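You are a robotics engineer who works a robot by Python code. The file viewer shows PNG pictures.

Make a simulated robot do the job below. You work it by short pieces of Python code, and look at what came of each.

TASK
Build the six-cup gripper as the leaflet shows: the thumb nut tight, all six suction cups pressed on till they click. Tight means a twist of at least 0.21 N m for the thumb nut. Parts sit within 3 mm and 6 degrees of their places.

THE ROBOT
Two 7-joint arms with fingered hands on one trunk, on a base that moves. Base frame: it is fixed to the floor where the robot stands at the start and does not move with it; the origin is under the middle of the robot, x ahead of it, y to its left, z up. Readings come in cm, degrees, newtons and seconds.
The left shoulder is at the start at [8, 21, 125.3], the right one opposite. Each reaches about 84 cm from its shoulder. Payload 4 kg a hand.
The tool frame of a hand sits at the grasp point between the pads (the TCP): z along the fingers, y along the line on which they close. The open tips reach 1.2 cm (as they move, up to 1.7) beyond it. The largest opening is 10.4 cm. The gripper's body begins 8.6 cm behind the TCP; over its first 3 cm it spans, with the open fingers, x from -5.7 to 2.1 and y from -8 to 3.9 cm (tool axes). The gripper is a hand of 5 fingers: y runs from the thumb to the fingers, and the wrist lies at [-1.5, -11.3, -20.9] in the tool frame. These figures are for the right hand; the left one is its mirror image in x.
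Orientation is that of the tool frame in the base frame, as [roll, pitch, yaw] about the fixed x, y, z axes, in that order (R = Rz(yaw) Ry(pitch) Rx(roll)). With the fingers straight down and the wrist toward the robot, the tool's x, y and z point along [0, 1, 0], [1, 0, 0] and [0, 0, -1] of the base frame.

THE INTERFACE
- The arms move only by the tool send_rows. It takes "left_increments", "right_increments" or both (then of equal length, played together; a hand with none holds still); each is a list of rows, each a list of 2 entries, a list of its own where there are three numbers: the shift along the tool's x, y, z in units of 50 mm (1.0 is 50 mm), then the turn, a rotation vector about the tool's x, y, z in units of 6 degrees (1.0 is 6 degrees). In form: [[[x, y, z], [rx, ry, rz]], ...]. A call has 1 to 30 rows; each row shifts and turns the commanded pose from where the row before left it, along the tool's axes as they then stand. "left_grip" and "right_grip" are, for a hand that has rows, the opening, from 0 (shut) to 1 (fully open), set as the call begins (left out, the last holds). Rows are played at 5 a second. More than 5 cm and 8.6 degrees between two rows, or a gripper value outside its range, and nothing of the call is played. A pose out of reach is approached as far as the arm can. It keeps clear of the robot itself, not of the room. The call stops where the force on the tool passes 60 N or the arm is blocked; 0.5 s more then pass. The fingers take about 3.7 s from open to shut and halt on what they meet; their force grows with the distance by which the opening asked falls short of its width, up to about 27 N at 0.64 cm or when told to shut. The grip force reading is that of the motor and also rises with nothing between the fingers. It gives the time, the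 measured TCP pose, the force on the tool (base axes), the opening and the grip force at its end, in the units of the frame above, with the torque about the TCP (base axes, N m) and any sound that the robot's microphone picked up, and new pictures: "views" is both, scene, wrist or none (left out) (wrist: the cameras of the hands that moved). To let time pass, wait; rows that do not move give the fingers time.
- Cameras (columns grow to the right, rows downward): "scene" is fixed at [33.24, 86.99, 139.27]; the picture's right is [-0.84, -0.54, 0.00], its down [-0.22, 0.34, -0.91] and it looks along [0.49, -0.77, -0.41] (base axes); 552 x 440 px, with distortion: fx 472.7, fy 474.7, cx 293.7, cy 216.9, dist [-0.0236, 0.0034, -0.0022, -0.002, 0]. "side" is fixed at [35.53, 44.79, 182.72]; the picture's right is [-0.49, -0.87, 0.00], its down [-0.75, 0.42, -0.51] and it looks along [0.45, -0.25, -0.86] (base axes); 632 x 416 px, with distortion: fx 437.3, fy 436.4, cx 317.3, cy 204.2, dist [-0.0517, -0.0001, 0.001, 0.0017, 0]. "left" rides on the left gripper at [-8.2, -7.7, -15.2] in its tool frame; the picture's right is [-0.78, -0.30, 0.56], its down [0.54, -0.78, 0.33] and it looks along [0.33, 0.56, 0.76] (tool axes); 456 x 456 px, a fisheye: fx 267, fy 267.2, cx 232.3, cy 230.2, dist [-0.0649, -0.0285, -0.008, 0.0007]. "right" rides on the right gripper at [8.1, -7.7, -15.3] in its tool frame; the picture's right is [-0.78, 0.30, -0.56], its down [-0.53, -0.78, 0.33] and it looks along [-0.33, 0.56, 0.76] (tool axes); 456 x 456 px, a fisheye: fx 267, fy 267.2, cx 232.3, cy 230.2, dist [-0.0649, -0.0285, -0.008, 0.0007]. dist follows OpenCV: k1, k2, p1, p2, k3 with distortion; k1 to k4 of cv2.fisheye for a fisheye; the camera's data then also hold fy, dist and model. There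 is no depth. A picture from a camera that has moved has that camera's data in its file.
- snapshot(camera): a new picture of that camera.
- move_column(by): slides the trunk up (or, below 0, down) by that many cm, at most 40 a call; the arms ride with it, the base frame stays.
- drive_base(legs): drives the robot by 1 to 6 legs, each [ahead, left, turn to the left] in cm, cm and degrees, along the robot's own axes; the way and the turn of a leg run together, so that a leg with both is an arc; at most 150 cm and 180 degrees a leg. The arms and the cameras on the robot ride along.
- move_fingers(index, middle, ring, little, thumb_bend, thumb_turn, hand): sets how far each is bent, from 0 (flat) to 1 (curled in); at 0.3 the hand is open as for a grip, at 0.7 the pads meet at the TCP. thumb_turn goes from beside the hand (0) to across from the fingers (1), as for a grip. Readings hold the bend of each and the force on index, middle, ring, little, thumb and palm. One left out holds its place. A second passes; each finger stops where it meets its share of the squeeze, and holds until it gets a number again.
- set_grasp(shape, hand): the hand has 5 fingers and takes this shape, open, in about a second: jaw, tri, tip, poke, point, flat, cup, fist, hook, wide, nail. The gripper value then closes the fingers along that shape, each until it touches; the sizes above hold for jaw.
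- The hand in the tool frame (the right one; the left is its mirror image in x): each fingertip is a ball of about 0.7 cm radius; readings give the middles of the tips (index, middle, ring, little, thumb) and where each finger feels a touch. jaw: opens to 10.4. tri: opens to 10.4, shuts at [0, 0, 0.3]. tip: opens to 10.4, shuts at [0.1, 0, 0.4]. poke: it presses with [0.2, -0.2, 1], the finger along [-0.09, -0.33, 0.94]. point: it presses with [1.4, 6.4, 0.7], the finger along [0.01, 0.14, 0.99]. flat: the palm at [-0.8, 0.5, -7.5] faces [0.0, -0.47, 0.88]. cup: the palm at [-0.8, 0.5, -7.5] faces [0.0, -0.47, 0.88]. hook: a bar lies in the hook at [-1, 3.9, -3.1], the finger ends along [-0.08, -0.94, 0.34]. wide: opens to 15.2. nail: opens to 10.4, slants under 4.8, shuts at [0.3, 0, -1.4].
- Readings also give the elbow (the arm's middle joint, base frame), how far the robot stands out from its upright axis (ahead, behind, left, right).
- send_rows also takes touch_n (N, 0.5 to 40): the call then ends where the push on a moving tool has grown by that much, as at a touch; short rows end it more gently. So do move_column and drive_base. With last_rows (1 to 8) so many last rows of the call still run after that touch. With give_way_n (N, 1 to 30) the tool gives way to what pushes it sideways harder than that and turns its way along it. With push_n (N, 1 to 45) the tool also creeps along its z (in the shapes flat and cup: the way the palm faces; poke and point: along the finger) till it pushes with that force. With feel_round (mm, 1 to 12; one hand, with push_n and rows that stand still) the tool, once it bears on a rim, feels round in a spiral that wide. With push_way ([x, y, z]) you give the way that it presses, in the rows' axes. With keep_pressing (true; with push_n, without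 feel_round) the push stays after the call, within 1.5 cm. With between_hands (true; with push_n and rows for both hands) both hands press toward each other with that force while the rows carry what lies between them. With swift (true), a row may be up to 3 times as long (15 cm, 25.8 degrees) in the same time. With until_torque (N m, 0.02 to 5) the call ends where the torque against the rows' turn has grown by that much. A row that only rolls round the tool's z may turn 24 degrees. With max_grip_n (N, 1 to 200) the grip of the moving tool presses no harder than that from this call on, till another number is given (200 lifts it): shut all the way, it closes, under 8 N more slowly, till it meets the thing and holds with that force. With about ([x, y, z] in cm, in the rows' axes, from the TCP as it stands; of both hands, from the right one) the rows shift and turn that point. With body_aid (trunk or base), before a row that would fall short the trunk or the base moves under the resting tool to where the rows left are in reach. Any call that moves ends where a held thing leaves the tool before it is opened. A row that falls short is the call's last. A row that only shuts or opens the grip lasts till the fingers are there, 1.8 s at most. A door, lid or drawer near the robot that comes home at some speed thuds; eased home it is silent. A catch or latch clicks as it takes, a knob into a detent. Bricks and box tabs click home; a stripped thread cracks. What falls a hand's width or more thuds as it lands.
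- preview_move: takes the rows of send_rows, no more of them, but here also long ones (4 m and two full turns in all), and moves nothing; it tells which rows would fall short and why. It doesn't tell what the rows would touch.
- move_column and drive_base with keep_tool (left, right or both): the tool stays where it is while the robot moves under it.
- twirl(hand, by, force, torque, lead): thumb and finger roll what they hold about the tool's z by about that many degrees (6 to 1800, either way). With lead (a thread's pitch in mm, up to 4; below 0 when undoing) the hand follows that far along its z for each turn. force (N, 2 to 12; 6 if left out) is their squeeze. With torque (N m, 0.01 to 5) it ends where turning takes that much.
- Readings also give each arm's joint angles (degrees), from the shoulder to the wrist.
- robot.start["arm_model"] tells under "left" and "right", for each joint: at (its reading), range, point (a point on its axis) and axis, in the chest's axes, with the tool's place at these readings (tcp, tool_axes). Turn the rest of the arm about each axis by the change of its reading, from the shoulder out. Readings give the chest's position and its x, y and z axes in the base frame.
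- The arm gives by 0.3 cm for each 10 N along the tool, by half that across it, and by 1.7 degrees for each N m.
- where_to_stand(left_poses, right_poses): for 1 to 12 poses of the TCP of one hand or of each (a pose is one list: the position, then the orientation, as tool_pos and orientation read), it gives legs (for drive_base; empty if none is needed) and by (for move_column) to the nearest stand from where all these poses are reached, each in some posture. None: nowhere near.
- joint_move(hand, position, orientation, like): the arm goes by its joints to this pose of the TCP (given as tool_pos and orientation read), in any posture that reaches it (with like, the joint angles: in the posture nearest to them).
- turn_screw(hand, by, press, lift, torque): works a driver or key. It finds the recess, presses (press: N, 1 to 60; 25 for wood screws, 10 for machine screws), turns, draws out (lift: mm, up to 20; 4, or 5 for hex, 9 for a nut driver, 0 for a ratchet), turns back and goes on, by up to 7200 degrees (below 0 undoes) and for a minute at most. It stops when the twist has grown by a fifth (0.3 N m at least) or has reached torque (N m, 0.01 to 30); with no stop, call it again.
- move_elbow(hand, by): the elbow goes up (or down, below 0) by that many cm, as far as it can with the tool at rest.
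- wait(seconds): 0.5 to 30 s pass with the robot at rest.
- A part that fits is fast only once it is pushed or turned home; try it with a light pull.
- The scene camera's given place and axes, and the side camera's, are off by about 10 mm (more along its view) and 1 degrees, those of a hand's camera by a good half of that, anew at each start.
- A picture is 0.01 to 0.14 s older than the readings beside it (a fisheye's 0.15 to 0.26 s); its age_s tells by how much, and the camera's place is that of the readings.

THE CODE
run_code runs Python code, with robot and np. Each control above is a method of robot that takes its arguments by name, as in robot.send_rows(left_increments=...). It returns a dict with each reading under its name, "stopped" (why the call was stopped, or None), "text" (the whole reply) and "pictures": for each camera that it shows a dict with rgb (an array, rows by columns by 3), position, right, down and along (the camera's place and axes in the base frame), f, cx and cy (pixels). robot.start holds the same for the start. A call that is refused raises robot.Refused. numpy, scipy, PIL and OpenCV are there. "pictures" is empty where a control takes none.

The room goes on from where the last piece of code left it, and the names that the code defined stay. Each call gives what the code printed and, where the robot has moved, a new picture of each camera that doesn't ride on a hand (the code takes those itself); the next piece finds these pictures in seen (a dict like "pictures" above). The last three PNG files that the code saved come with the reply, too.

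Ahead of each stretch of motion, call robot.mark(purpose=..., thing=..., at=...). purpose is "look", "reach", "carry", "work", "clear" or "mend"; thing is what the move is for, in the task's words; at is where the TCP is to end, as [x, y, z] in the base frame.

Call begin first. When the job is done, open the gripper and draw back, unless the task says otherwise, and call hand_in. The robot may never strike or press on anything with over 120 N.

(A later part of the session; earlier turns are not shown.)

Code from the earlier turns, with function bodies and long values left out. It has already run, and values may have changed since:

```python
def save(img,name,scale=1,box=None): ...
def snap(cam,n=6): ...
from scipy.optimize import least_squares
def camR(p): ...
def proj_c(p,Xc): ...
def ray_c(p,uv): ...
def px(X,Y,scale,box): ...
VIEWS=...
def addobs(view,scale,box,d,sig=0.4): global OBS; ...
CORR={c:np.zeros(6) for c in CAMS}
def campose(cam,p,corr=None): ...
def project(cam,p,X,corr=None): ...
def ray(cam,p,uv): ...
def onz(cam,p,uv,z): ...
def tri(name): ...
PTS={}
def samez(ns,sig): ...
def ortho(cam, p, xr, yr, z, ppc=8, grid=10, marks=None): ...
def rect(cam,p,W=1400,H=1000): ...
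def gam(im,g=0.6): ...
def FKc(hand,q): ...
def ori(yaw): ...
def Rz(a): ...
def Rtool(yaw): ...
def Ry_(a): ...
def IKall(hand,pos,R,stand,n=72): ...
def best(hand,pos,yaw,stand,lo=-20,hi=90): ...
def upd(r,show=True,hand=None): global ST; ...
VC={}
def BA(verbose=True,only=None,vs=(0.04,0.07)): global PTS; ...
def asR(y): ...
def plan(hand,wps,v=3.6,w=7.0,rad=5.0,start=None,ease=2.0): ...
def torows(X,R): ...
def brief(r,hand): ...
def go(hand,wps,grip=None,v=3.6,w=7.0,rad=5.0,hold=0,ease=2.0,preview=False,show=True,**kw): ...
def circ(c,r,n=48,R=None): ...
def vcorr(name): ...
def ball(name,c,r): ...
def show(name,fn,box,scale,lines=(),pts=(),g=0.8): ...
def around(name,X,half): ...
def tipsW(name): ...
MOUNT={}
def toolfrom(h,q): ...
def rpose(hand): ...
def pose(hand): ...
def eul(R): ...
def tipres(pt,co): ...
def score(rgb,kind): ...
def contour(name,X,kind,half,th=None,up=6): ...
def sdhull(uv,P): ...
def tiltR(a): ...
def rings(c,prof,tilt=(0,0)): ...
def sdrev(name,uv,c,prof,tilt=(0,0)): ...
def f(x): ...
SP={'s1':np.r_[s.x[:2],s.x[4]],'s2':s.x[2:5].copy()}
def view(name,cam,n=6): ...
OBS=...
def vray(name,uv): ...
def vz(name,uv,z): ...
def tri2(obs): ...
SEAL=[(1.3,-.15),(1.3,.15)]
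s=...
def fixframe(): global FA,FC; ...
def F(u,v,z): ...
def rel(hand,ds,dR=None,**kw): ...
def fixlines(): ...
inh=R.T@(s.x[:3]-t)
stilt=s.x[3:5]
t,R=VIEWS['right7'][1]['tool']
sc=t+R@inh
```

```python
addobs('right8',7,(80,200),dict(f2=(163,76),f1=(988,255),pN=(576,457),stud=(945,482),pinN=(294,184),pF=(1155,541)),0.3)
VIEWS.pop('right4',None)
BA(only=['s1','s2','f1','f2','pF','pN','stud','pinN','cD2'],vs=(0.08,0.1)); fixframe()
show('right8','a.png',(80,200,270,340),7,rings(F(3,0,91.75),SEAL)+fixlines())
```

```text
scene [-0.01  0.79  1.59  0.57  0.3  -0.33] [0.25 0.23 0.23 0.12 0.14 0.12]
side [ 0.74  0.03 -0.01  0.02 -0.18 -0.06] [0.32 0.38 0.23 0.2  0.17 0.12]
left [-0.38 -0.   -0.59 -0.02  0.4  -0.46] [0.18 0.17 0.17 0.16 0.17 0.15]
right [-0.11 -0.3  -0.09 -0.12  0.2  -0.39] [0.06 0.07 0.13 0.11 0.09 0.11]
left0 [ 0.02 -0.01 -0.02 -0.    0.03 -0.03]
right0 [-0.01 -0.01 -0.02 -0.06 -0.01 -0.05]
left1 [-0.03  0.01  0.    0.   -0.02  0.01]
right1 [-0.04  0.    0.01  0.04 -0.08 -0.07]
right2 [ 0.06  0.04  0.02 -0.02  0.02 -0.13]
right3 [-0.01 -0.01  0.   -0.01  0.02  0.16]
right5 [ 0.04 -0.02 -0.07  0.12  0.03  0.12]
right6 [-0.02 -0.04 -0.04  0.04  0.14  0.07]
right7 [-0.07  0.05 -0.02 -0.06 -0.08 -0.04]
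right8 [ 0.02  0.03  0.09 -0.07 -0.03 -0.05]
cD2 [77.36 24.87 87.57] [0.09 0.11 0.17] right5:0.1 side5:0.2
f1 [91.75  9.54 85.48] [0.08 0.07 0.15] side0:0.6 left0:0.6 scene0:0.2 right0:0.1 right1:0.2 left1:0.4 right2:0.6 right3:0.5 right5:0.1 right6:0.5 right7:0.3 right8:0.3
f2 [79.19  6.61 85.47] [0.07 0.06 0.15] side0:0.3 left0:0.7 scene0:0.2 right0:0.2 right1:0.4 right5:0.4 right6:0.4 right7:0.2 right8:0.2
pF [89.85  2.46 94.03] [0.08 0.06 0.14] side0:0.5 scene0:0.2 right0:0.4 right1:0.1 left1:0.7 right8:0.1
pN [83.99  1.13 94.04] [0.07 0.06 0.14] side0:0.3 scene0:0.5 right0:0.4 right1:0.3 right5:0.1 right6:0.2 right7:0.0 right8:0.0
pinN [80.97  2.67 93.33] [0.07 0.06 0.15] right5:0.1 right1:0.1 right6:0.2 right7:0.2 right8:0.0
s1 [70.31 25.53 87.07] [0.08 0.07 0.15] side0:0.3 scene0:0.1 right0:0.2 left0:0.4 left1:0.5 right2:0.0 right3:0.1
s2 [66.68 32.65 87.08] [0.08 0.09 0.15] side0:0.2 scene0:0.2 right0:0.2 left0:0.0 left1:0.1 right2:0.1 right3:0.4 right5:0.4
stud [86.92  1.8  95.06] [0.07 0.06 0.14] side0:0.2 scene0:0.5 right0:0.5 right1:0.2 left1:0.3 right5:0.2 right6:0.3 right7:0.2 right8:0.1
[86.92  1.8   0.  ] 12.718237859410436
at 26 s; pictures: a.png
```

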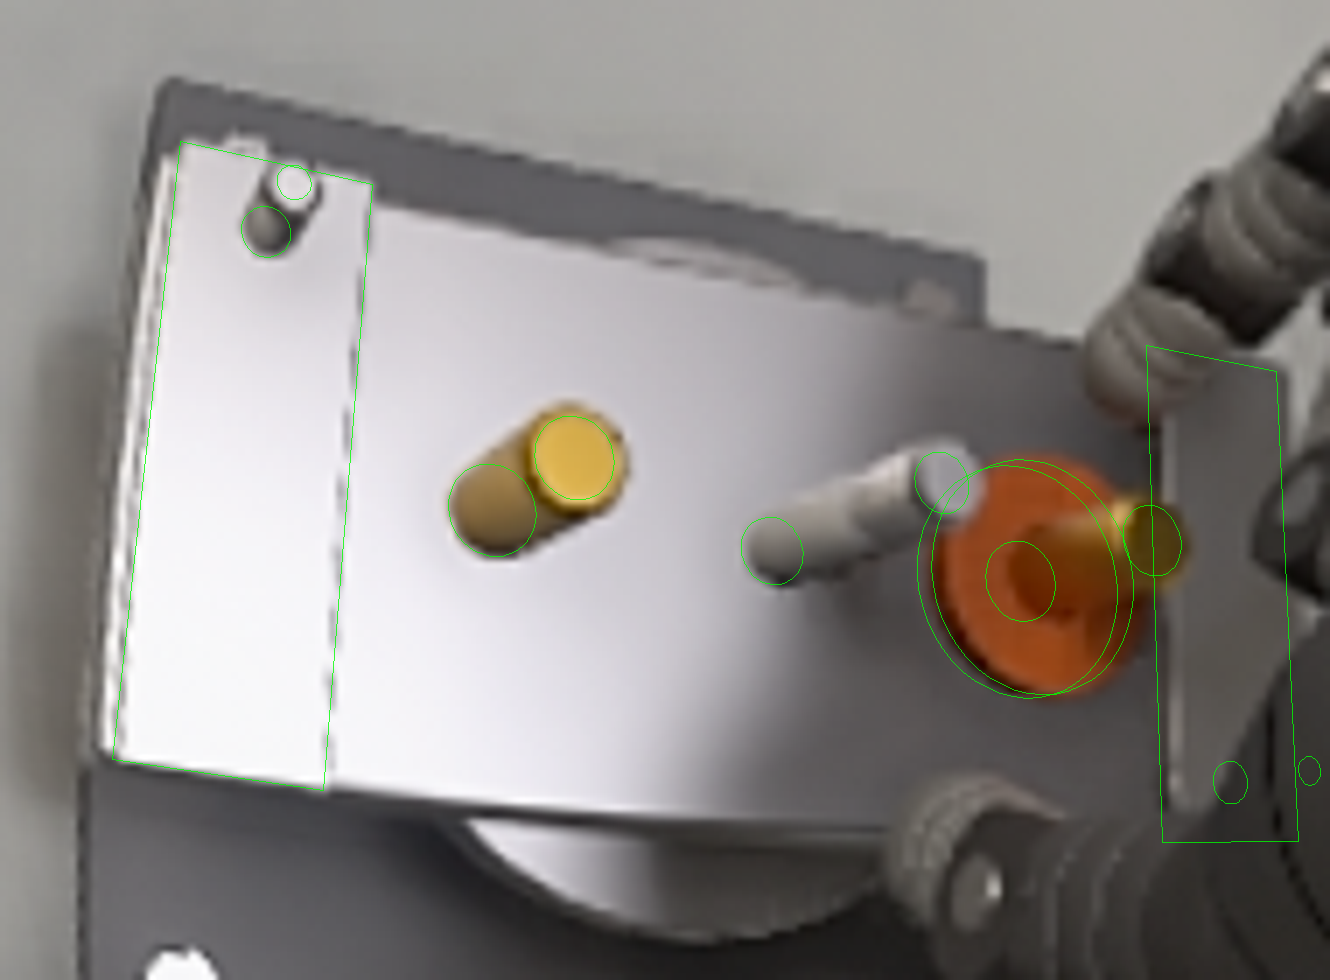

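```python
t,_=pose('right')
robot.mark(purpose='reach',thing='second orange seal ring',at=[66.7,32.65,87.2])
wp=[([t[0],t[1],100],80),([80,14,100],80),([66.68,32.63,95],80),([66.68,32.63,89.2],80)]
go('right',wp,rad=4,v=3.4)
view('right9','right'); view('side9','side'); tw=tipsW('right9')
SP['s2']=np.r_[PTS['s2'][:2],86.88]
show('right9','a.png',(135,160,315,360),5,rings(SP['s2'],SEAL),[PTS[k] for k in['s1','t3','cF']])
show('side9','b.png',(330,130,400,200),15,rings(F(3,0,91.95),SEAL))
```

```text
time: 30.0
right_tool_pos: [67.09, 32.74, 89.27]
right_orientation: [179.8, 0.0, 169.9]
right_contact_force: [0.3, 0.7, 0.2]
right_wrist_torque: [-0.02, 0.01, -0.03]
right_width: 4.38
right_grasp_force: 0.0
right_finger forces: [0.0, 0.0, 0.0, 0.0, 0.0, 0.0]
right_joint angles: [-50.5, 25.1, -1.7, 86.4, 17.5, -78.0, -26.3]
right joints allow a turn about the tool's z of: [170.0, -120.0]
index [-0.02  2.87  0.4 ] thumb [ 0.11 -2.99  0.34] mid [ 0.04 -0.06  0.37]
right9 tool [66.88 32.74 89.08] [179.9   -0.1  170.06]
at 30 s; pictures: scene, side, a.png, b.png
```

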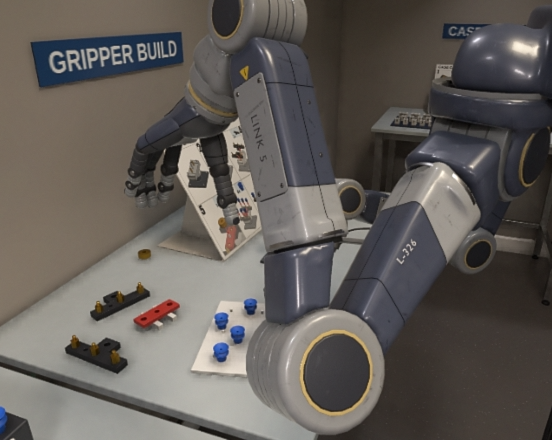

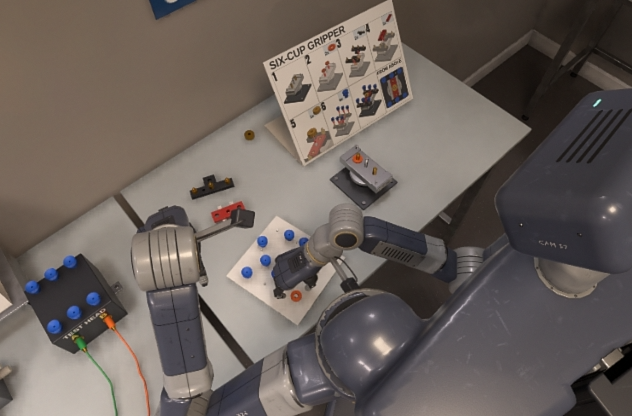

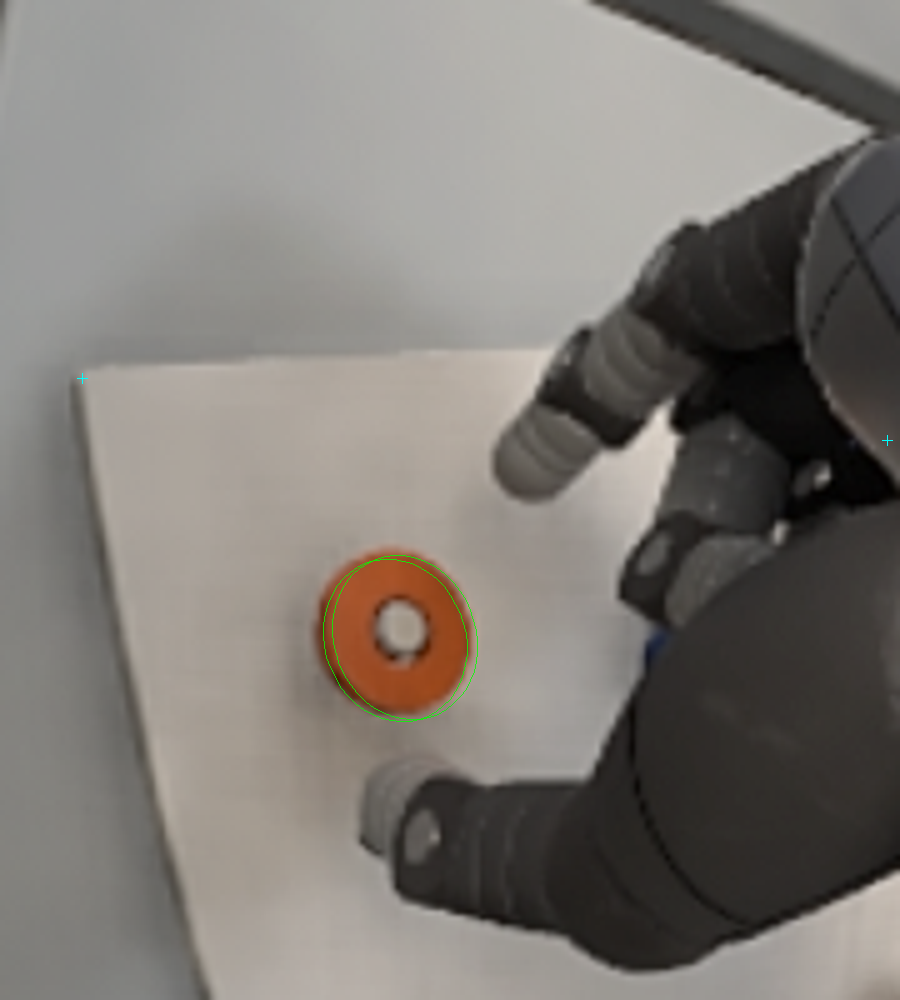

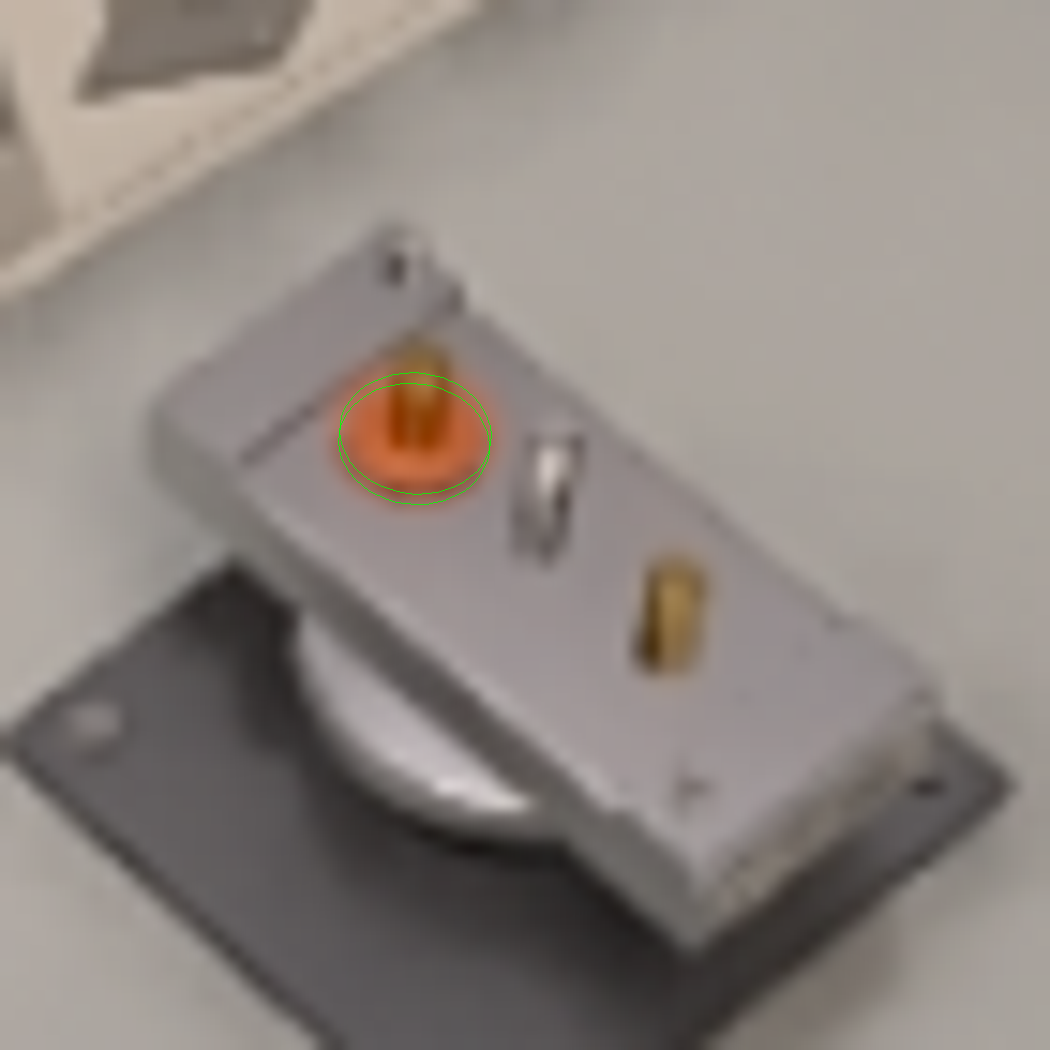

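```python
def fitxy(name,X,kind,prof,half=28,th=None,mask=None):
    c=contour(name,X,kind,half,th)
    if mask is not None: c=c[mask(c)]
    s=least_squares(lambda x:sdrev(name,c,[x[0],x[1],X[2]],prof)-x[2],[X[0],X[1],0],loss='cauchy',f_scale=.5)
    print('fit',s.x,'mad',np.median(abs(s.fun))); return np.r_[s.x[:2],X[2]]
X=fitxy('right9',SP['s2'],'orange',SEAL)
t,R=VIEWS['right9'][1]['tool']
go('right',[(X-Rtool(80)@[0.0,0.1,0.35],80)],v=1.0)
go('right',[],grip=0,hold=1,max_grip_n=8)
view('right10','right'); tw=tipsW('right10')
show('right10','a.png',(165,205,305,345),7,[ball('right10',tw[0],.7),ball('right10',tw[4],.7)])
```

```text
fit [66.58 32.74 -0.44] mad 0.14980077461860886
time: 31.0
right_tool_pos: [66.6, 32.59, 87.46]
right_orientation: [179.8, 0.0, 169.9]
right_contact_force: [-0.2, 0.0, 0.6]
right_wrist_torque: [0.03, 0.01, 0.04]
right_width: 4.38
right_grasp_force: 0.2
right_finger forces: [0.1, 0.1, 0.0, 0.0, 0.0, 0.1]
right_joint angles: [-50.7, 23.2, -1.9, 85.4, 17.6, -75.1, -26.9]
right joints allow a turn about the tool's z of: [170.0, -120.0]
index [-0.02  2.87  0.4 ] thumb [ 0.11 -2.99  0.34] mid [ 0.04 -0.06  0.37]
time: 32.9
right_tool_pos: [66.61, 32.59, 87.38]
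right_orientation: [179.8, 0.0, 169.9]
right_contact_force: [0.2, -0.7, -0.2]
right_mean force: [-0.12, 0.37, 0.01]
right_wrist_torque: [-0.05, 0.0, -0.02]
right_width: 2.15
right_grasp_force: 7.6
right_finger forces: [7.2, 0.1, 0.0, 0.0, 7.2, 0.0]
right_touch: [[-0.04, 1.21, 0.35], -, -, -, [0.07, -1.2, 0.31]]
right_joint angles: [-50.6, 23.1, -1.9, 85.4, 17.6, -75.0, -26.9]
right joints allow a turn about the tool's z of: [170.0, -120.0]
index [-0.02  1.58  0.37] thumb [-0.02 -1.77  0.3 ] mid [-0.02 -0.09  0.33]
right10 tool [66.64 32.61 87.21] [179.89  -0.03 170.01]
at 33 s; pictures: scene, side, a.png
```

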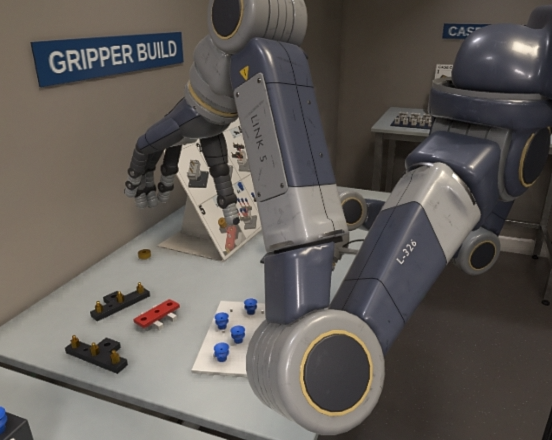

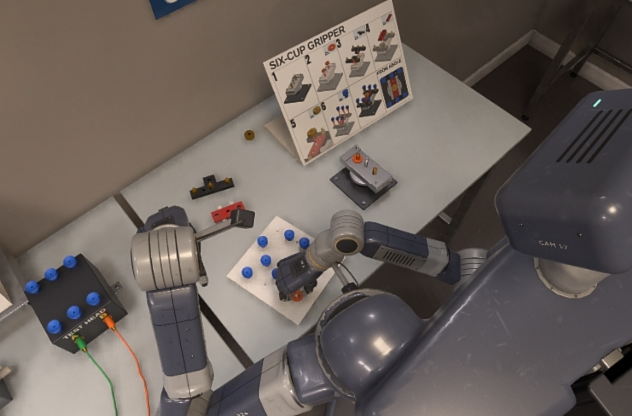

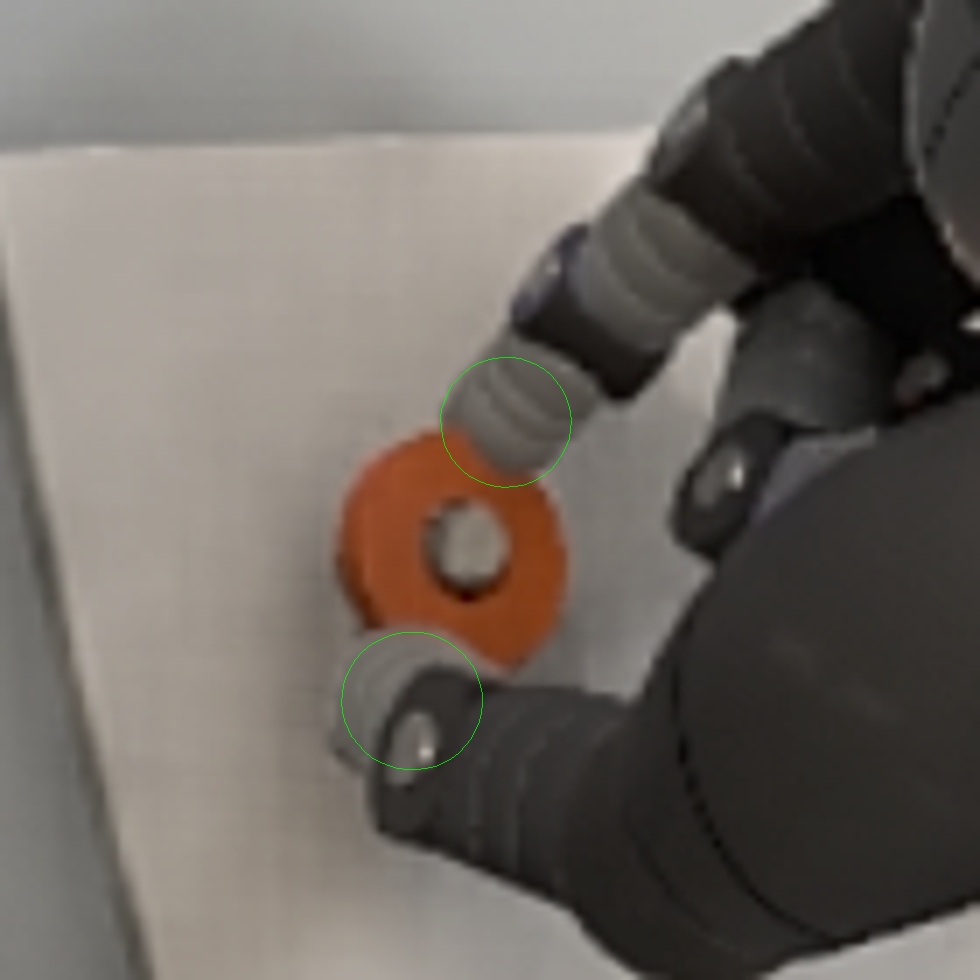

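```python
robot.mark(purpose='carry',thing='second orange seal ring',at=[84.0,1.1,93.4])
t,_=pose('right')
wp=[([t[0],t[1],95],80),([76,14,100],75),([83.99,1.13,100],70),([83.99,1.13,95.1],70)]
go('right',wp,preview=True,rad=4)
go('right',wp,rad=4,v=3.2,ease=2.5)
view('right11','right'); view('side11','side')
t,R=VIEWS['right11'][1]['tool']; sc=t+R@[0,0,.33]
def fixlines(led=True):
    L=[]
    for u in(-3,3): L+=[circ(F(u,0,94.04),.36)]
    L+=[circ(F(0,0,95.06),.27)]
    for sg in(-1,1):
        L+=[circ(F(5.6*sg,-2.2*sg,93.33),.16)]
        if led: L+=[[F(4.68*sg,2.9,92.1),F(6.6*sg,2.9,92.1),F(6.6*sg,-2.9,92.1),F(4.68*sg,-2.9,92.1),F(4.68*sg,2.9,92.1)]]
    return L
show('right11','a.png',(135,220,305,380),7,fixlines(),[PTS[k] for k in['f2','f3','h2','h3']])
show('side11','b.png',(345,140,405,200),15,rings(sc,SEAL))
```

```text
16 rows; every row is in reach
right fingertips at the last pose, as now bent (base frame): [[84.4, 2.5, 95.0], [84.5, 0.5, 100.7], [86.0, -0.5, 101.5], [87.0, -0.9, 102.0], [83.3, -0.7, 95.1]]
time: 36.9
right_tool_pos: [83.77, 1.17, 95.35]
right_orientation: [-179.8, 0.0, 159.6]
right_contact_force: [-0.4, -0.3, 0.1]
right_wrist_torque: [-0.03, 0.04, -0.03]
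right_width: 2.14
right_grasp_force: 8.3
right_finger forces: [7.3, 0.0, 0.1, 0.0, 7.2, 0.0]
right_touch: [[0.02, 1.21, 0.42], -, -, -, [0.13, -1.19, 0.32]]
right_joint angles: [-10.1, 32.5, 16.2, 90.5, 28.4, -108.7, -62.0]
right joints allow a turn about the tool's z of: [250.0, -140.0]
index [-0.02  1.58  0.37] thumb [ 0.17 -1.79  0.15] mid [ 0.08 -0.1   0.26]
right11 tool [83.71  1.07 95.28] [-179.83   -0.07  159.74]
at 37 s; pictures: scene, side, a.png, b.png
```

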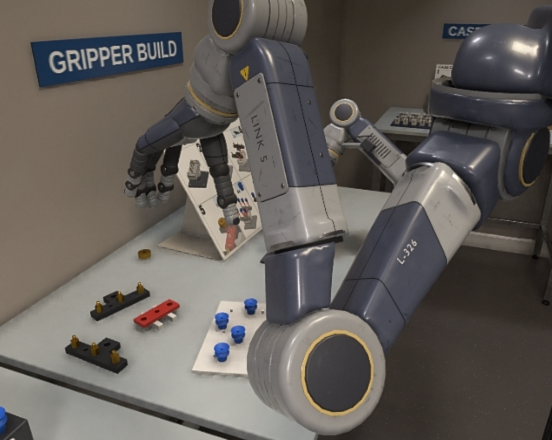

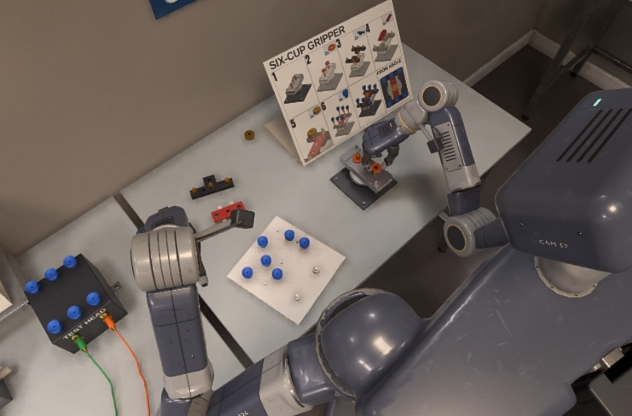

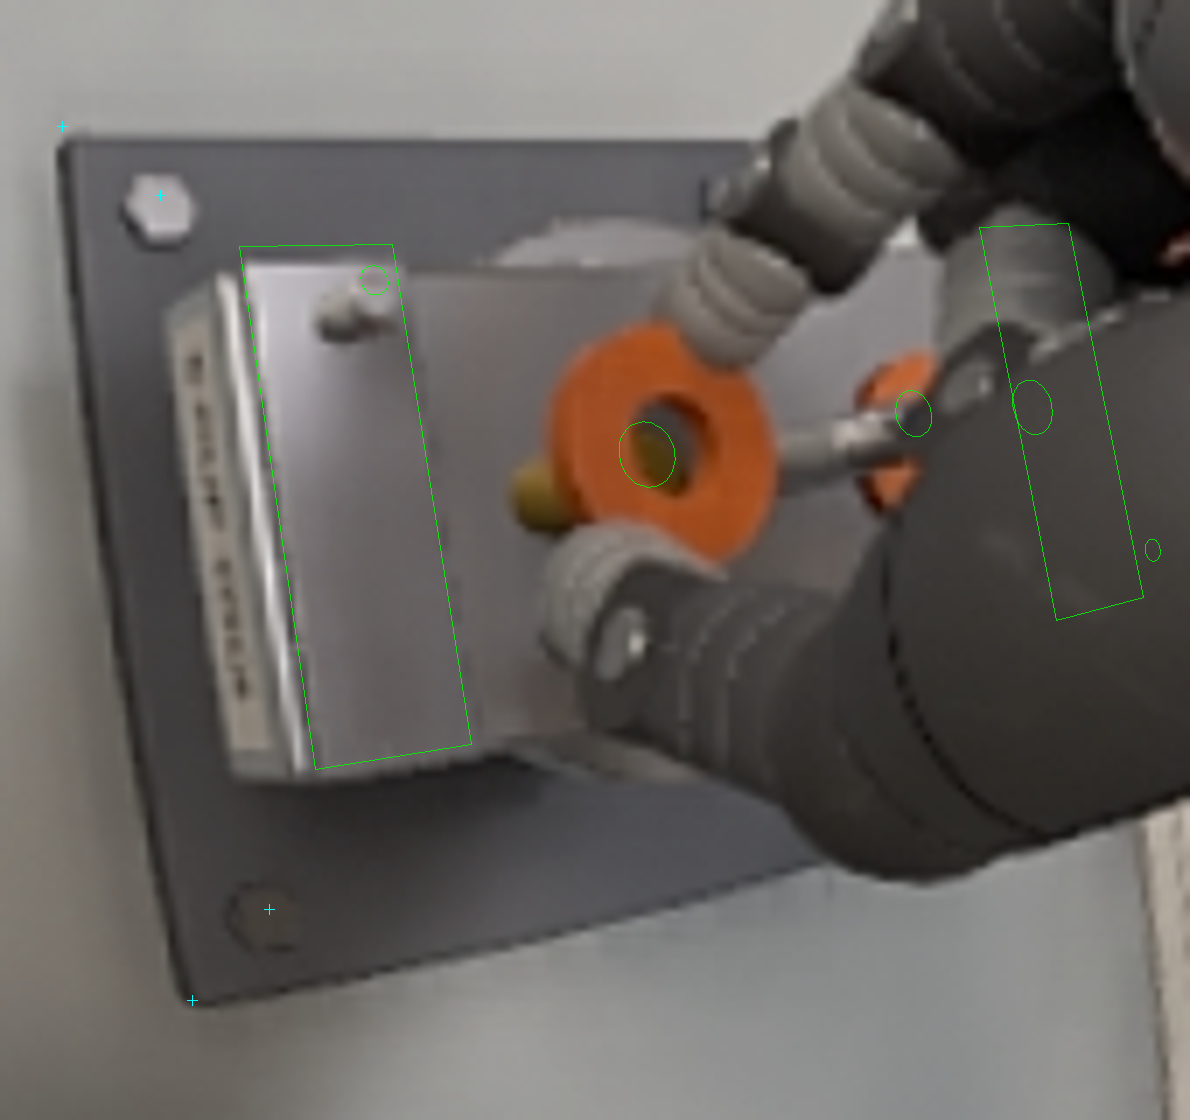

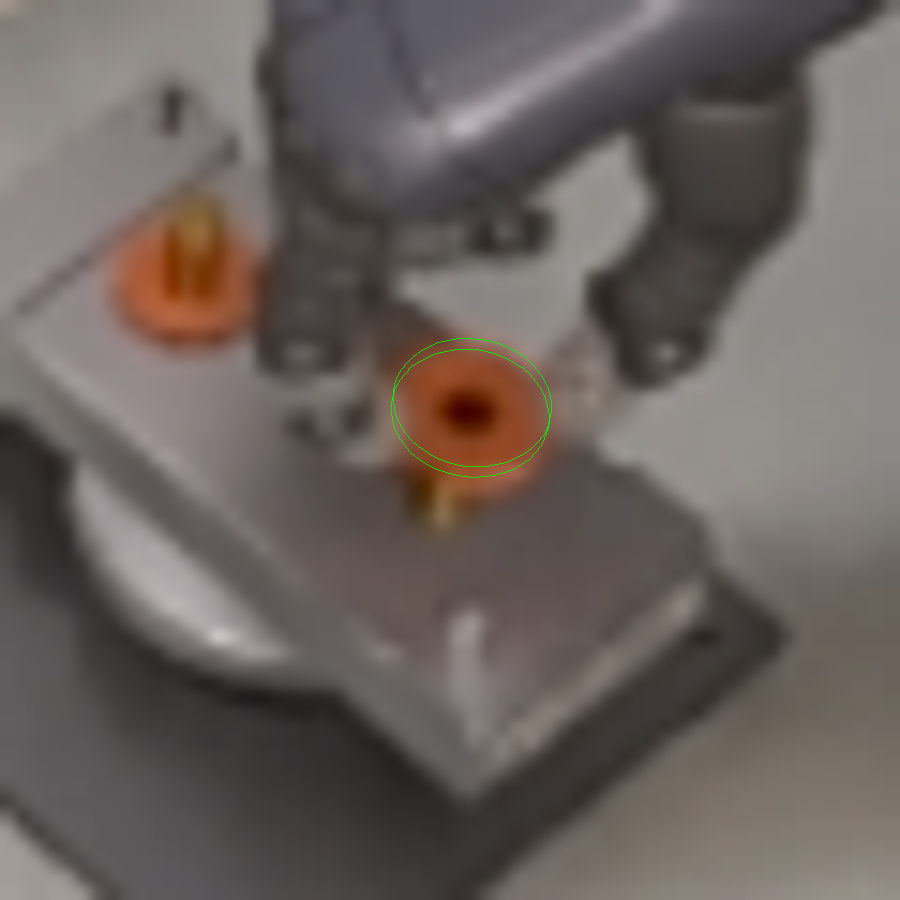

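```python
def register(name,vs=(0.1,0.12)):
    cam,q=VIEWS[name]; os_=[o for o in OBS if o[0]==name and o[1] in PTS]
    P=np.array([PTS[o[1]] for o in os_]); U=np.array([o[2] for o in os_]); sg=np.array([o[3] for o in os_])[:,None]
    s=least_squares(lambda x:np.r_[((project(cam,q,P,CORR[cam]+x)-U)/sg).ravel(),x[:3]/vs[0],x[3:]/vs[1]],np.zeros(6),loss='soft_l1',f_scale=2)
    VC[name]=s.x; print('register',name,camR(q)@s.x[:3],s.x[3:],'res',dict(zip([o[1] for o in os_],np.linalg.norm(project(cam,q,P,CORR[cam]+s.x)-U,axis=1).round(1).tolist())))
def vtool(name):
    cam,q=VIEWS[name]; o,Rc=campose(cam,q,VC.get(name,np.zeros(6))); R=Rc@MOUNT[cam][1].T; return o-R@MOUNT[cam][0],R
addobs('right11',7,(135,220),dict(f2=(62,138),h2=(161,206),f3=(191,1009),h3=(268,916),pinN=(378,294)),0.3)
register('right11')
t,R=vtool('right11'); print(t,eul(R))
X=tri2([('right11',px(675,443,7,(135,220)),3),('side11',px(467,411,15,(345,140)),1)]); print(X,R.T@(X-t))
print(vz('right11',px(675,443,7,(135,220)),t[2]-0.2), PTS['pN'])
show('right11','a.png',(195,245,275,325),12,fixlines(False)+rings(X-[0,0,.15],SEAL)+[circ(F(-3,0,91.8),.45),circ(F(-3,0,93.94),.45)])
```

```text
register right11 [-0.05  0.06  0.03] [ 0.14  0.05 -0.05] res {'f2': 0.4, 'h2': 0.2, 'f3': 0.3, 'h3': 0.4, 'pinN': 0.5}
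[83.67  1.17 95.33] [-179.95   -0.05  159.83]
res [0.06, 0.15]
[83.7   1.18 95.01] [-0.02  0.01  0.32]
[83.62  1.15 95.13] [83.99  1.13 94.04]
at 37 s; pictures: a.png
```

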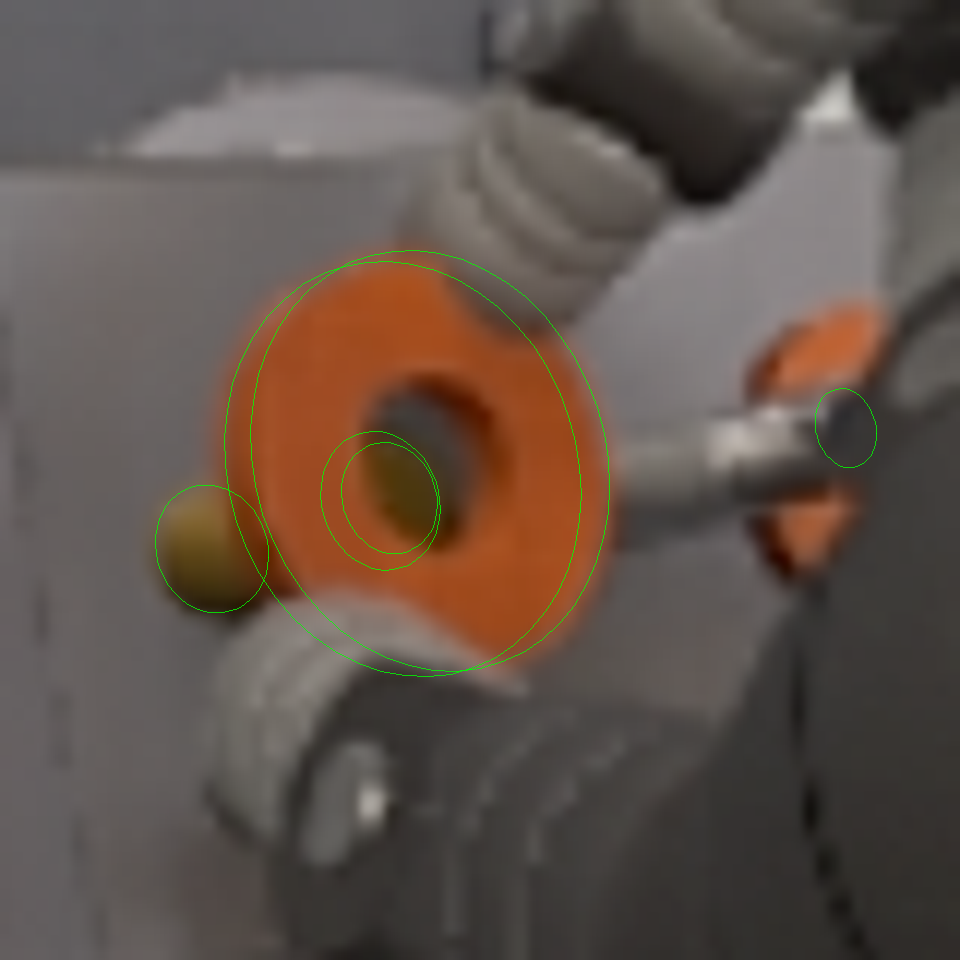

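```python
rel('right',[[0.32,-0.04,-0.35],[0.32,-0.04,-1.92]],v=0.3,rad=0.1,ease=1,touch_n=3)
view('right12','right')
show('right12','a.png',(135,210,305,380),7,fixlines(False),[PTS[k] for k in['f2','f3','h2','h3']])
```

```text
time: 38.8
right_tool_pos: [84.13, 0.77, 93.53]
right_orientation: [-179.9, 0.0, 159.6]
right_contact_force: [0.0, 1.6, 0.6]
right_wrist_torque: [0.02, 0.0, -0.02]
right_width: 2.17
right_grasp_force: 7.6
right_finger forces: [8.2, 0.0, 0.1, 0.0, 6.7, 0.0]
right_touch: [[-0.09, 1.21, 0.33], -, -, -, [0.08, -1.22, 0.2]]
right_joint angles: [-9.7, 31.0, 16.2, 88.3, 28.4, -105.6, -64.1]
right joints allow a turn about the tool's z of: [250.0, -140.0]
index [0.03 1.66 0.37] thumb [ 0.17 -1.79  0.15] mid [ 0.1  -0.07  0.26]
right12 tool [84.06  1.01 93.28] [-179.76    0.01  159.88]
at 39 s; pictures: scene, side, a.png
```

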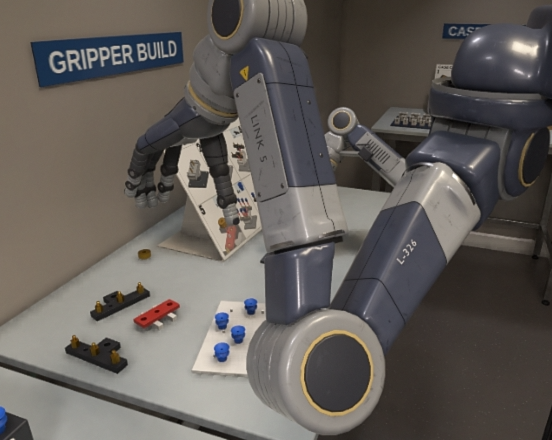

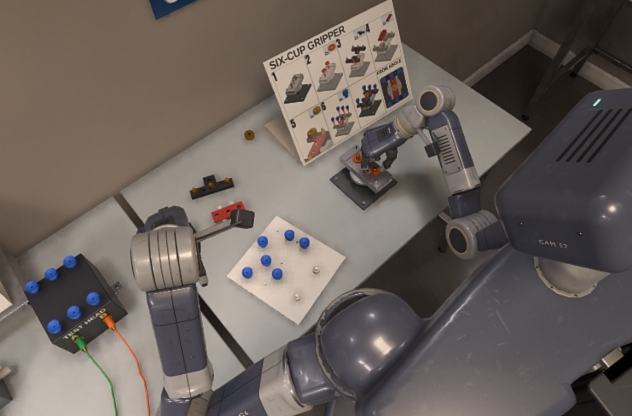

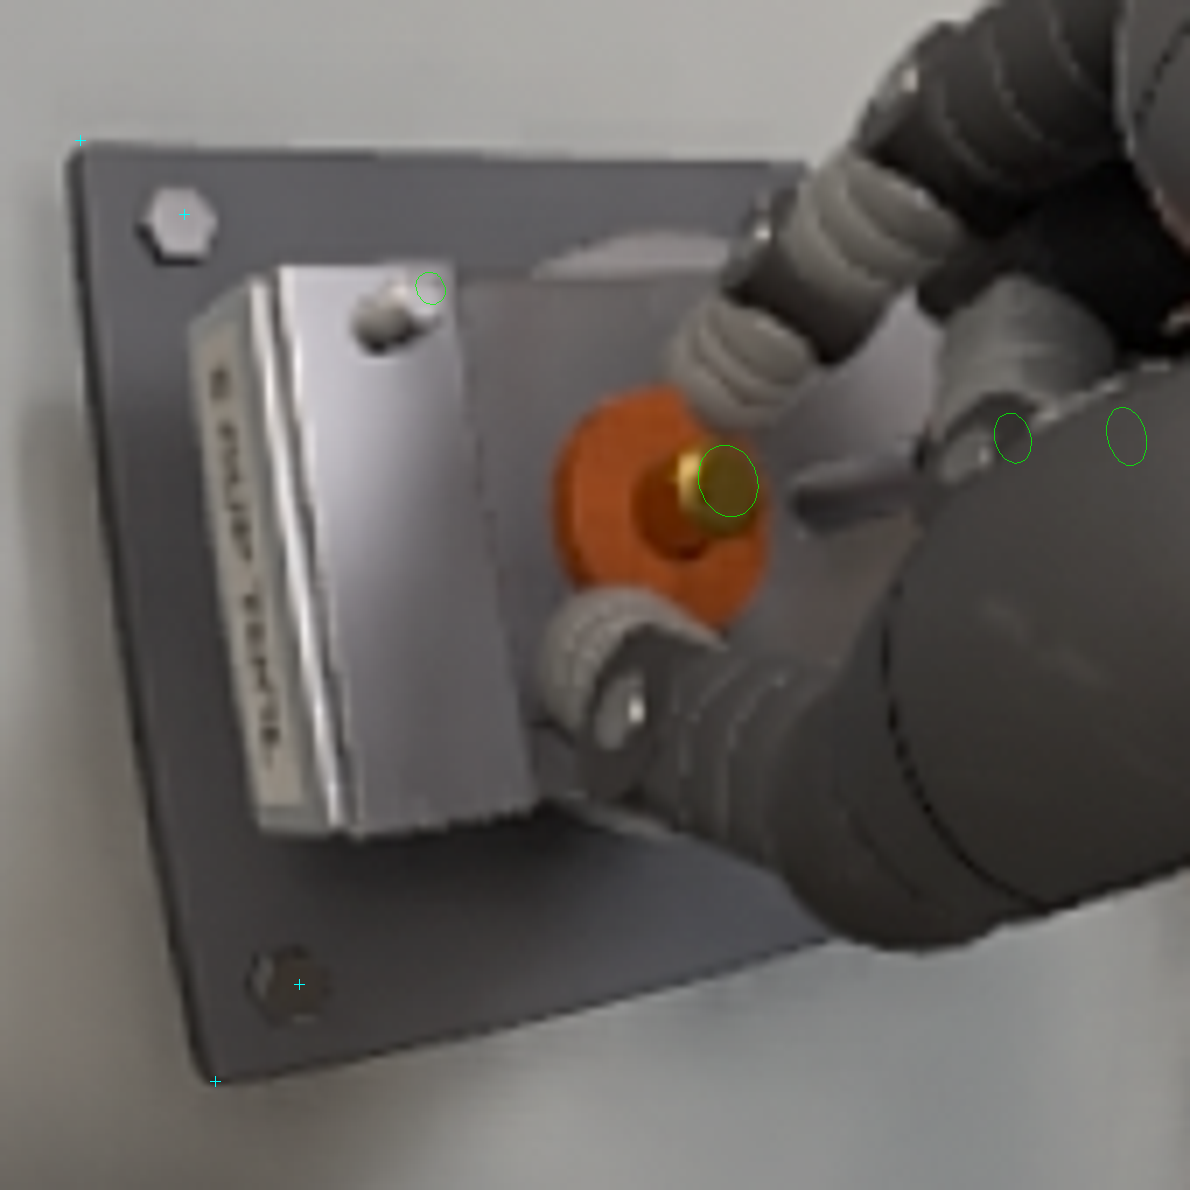

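```python
addobs('right12',7,(135,210),dict(f2=(74,144),h2=(181,220),f3=(208,1088),h3=(296,983),pinN=(425,294),pN=(726,486)),0.3)
robot.mark(purpose='clear',thing='second orange seal ring',at=[86,-28,98])
go('right',[],grip=0.40,hold=1,show=False)
t,_=pose('right')
wp=[([t[0],t[1],100],62),([85,-12,100],48),([86,-28,98],35)]
go('right',wp,preview=True,rad=4)
go('right',wp,rad=4,v=3.4)
view('right13','right',8); view('side13','side')
save(VIEWS['right13'][1]['rgb'],'a.png',2)
show('right13','b.png',around('right13',F(0,0,90),70),8,fixlines(False)+rings(F(3,0,91.95),SEAL)+rings(F(-3,0,91.95),SEAL),[PTS[k] for k in['f2','f3','f4','h2','h3']])
print(around('right13',F(0,0,90),70))
```

```text
12 rows; every row is in reach
right fingertips at the last pose, as now bent (base frame): [[88.1, -26.6, 97.7], [86.0, -29.2, 102.9], [86.7, -30.6, 103.7], [87.3, -31.7, 104.4], [83.6, -30.0, 97.8]]
time: 44.3
right_tool_pos: [85.71, -28.21, 98.05]
right_orientation: [179.9, 0.1, 124.9]
right_contact_force: [-0.7, 0.1, 0.8]
right_wrist_torque: [-0.02, -0.01, 0.03]
right_width: 4.25
right_grasp_force: 0.1
right_finger forces: [0.0, 0.0, 0.0, 0.1, 0.0, 0.1]
right_joint angles: [23.4, 45.1, 23.5, 77.8, 20.9, -109.8, -68.0]
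right joints allow a turn about the tool's z of: [230.0, -120.0]
index [-0.02  2.81  0.43] thumb [-0.09 -2.88  0.36] mid [-0.06 -0.03  0.4 ]
right13 tool [ 85.83 -28.06  97.89] [179.86   0.19 125.08]
(33, 7, 173, 147)
at 44 s; pictures: scene, side, a.png, b.png
```

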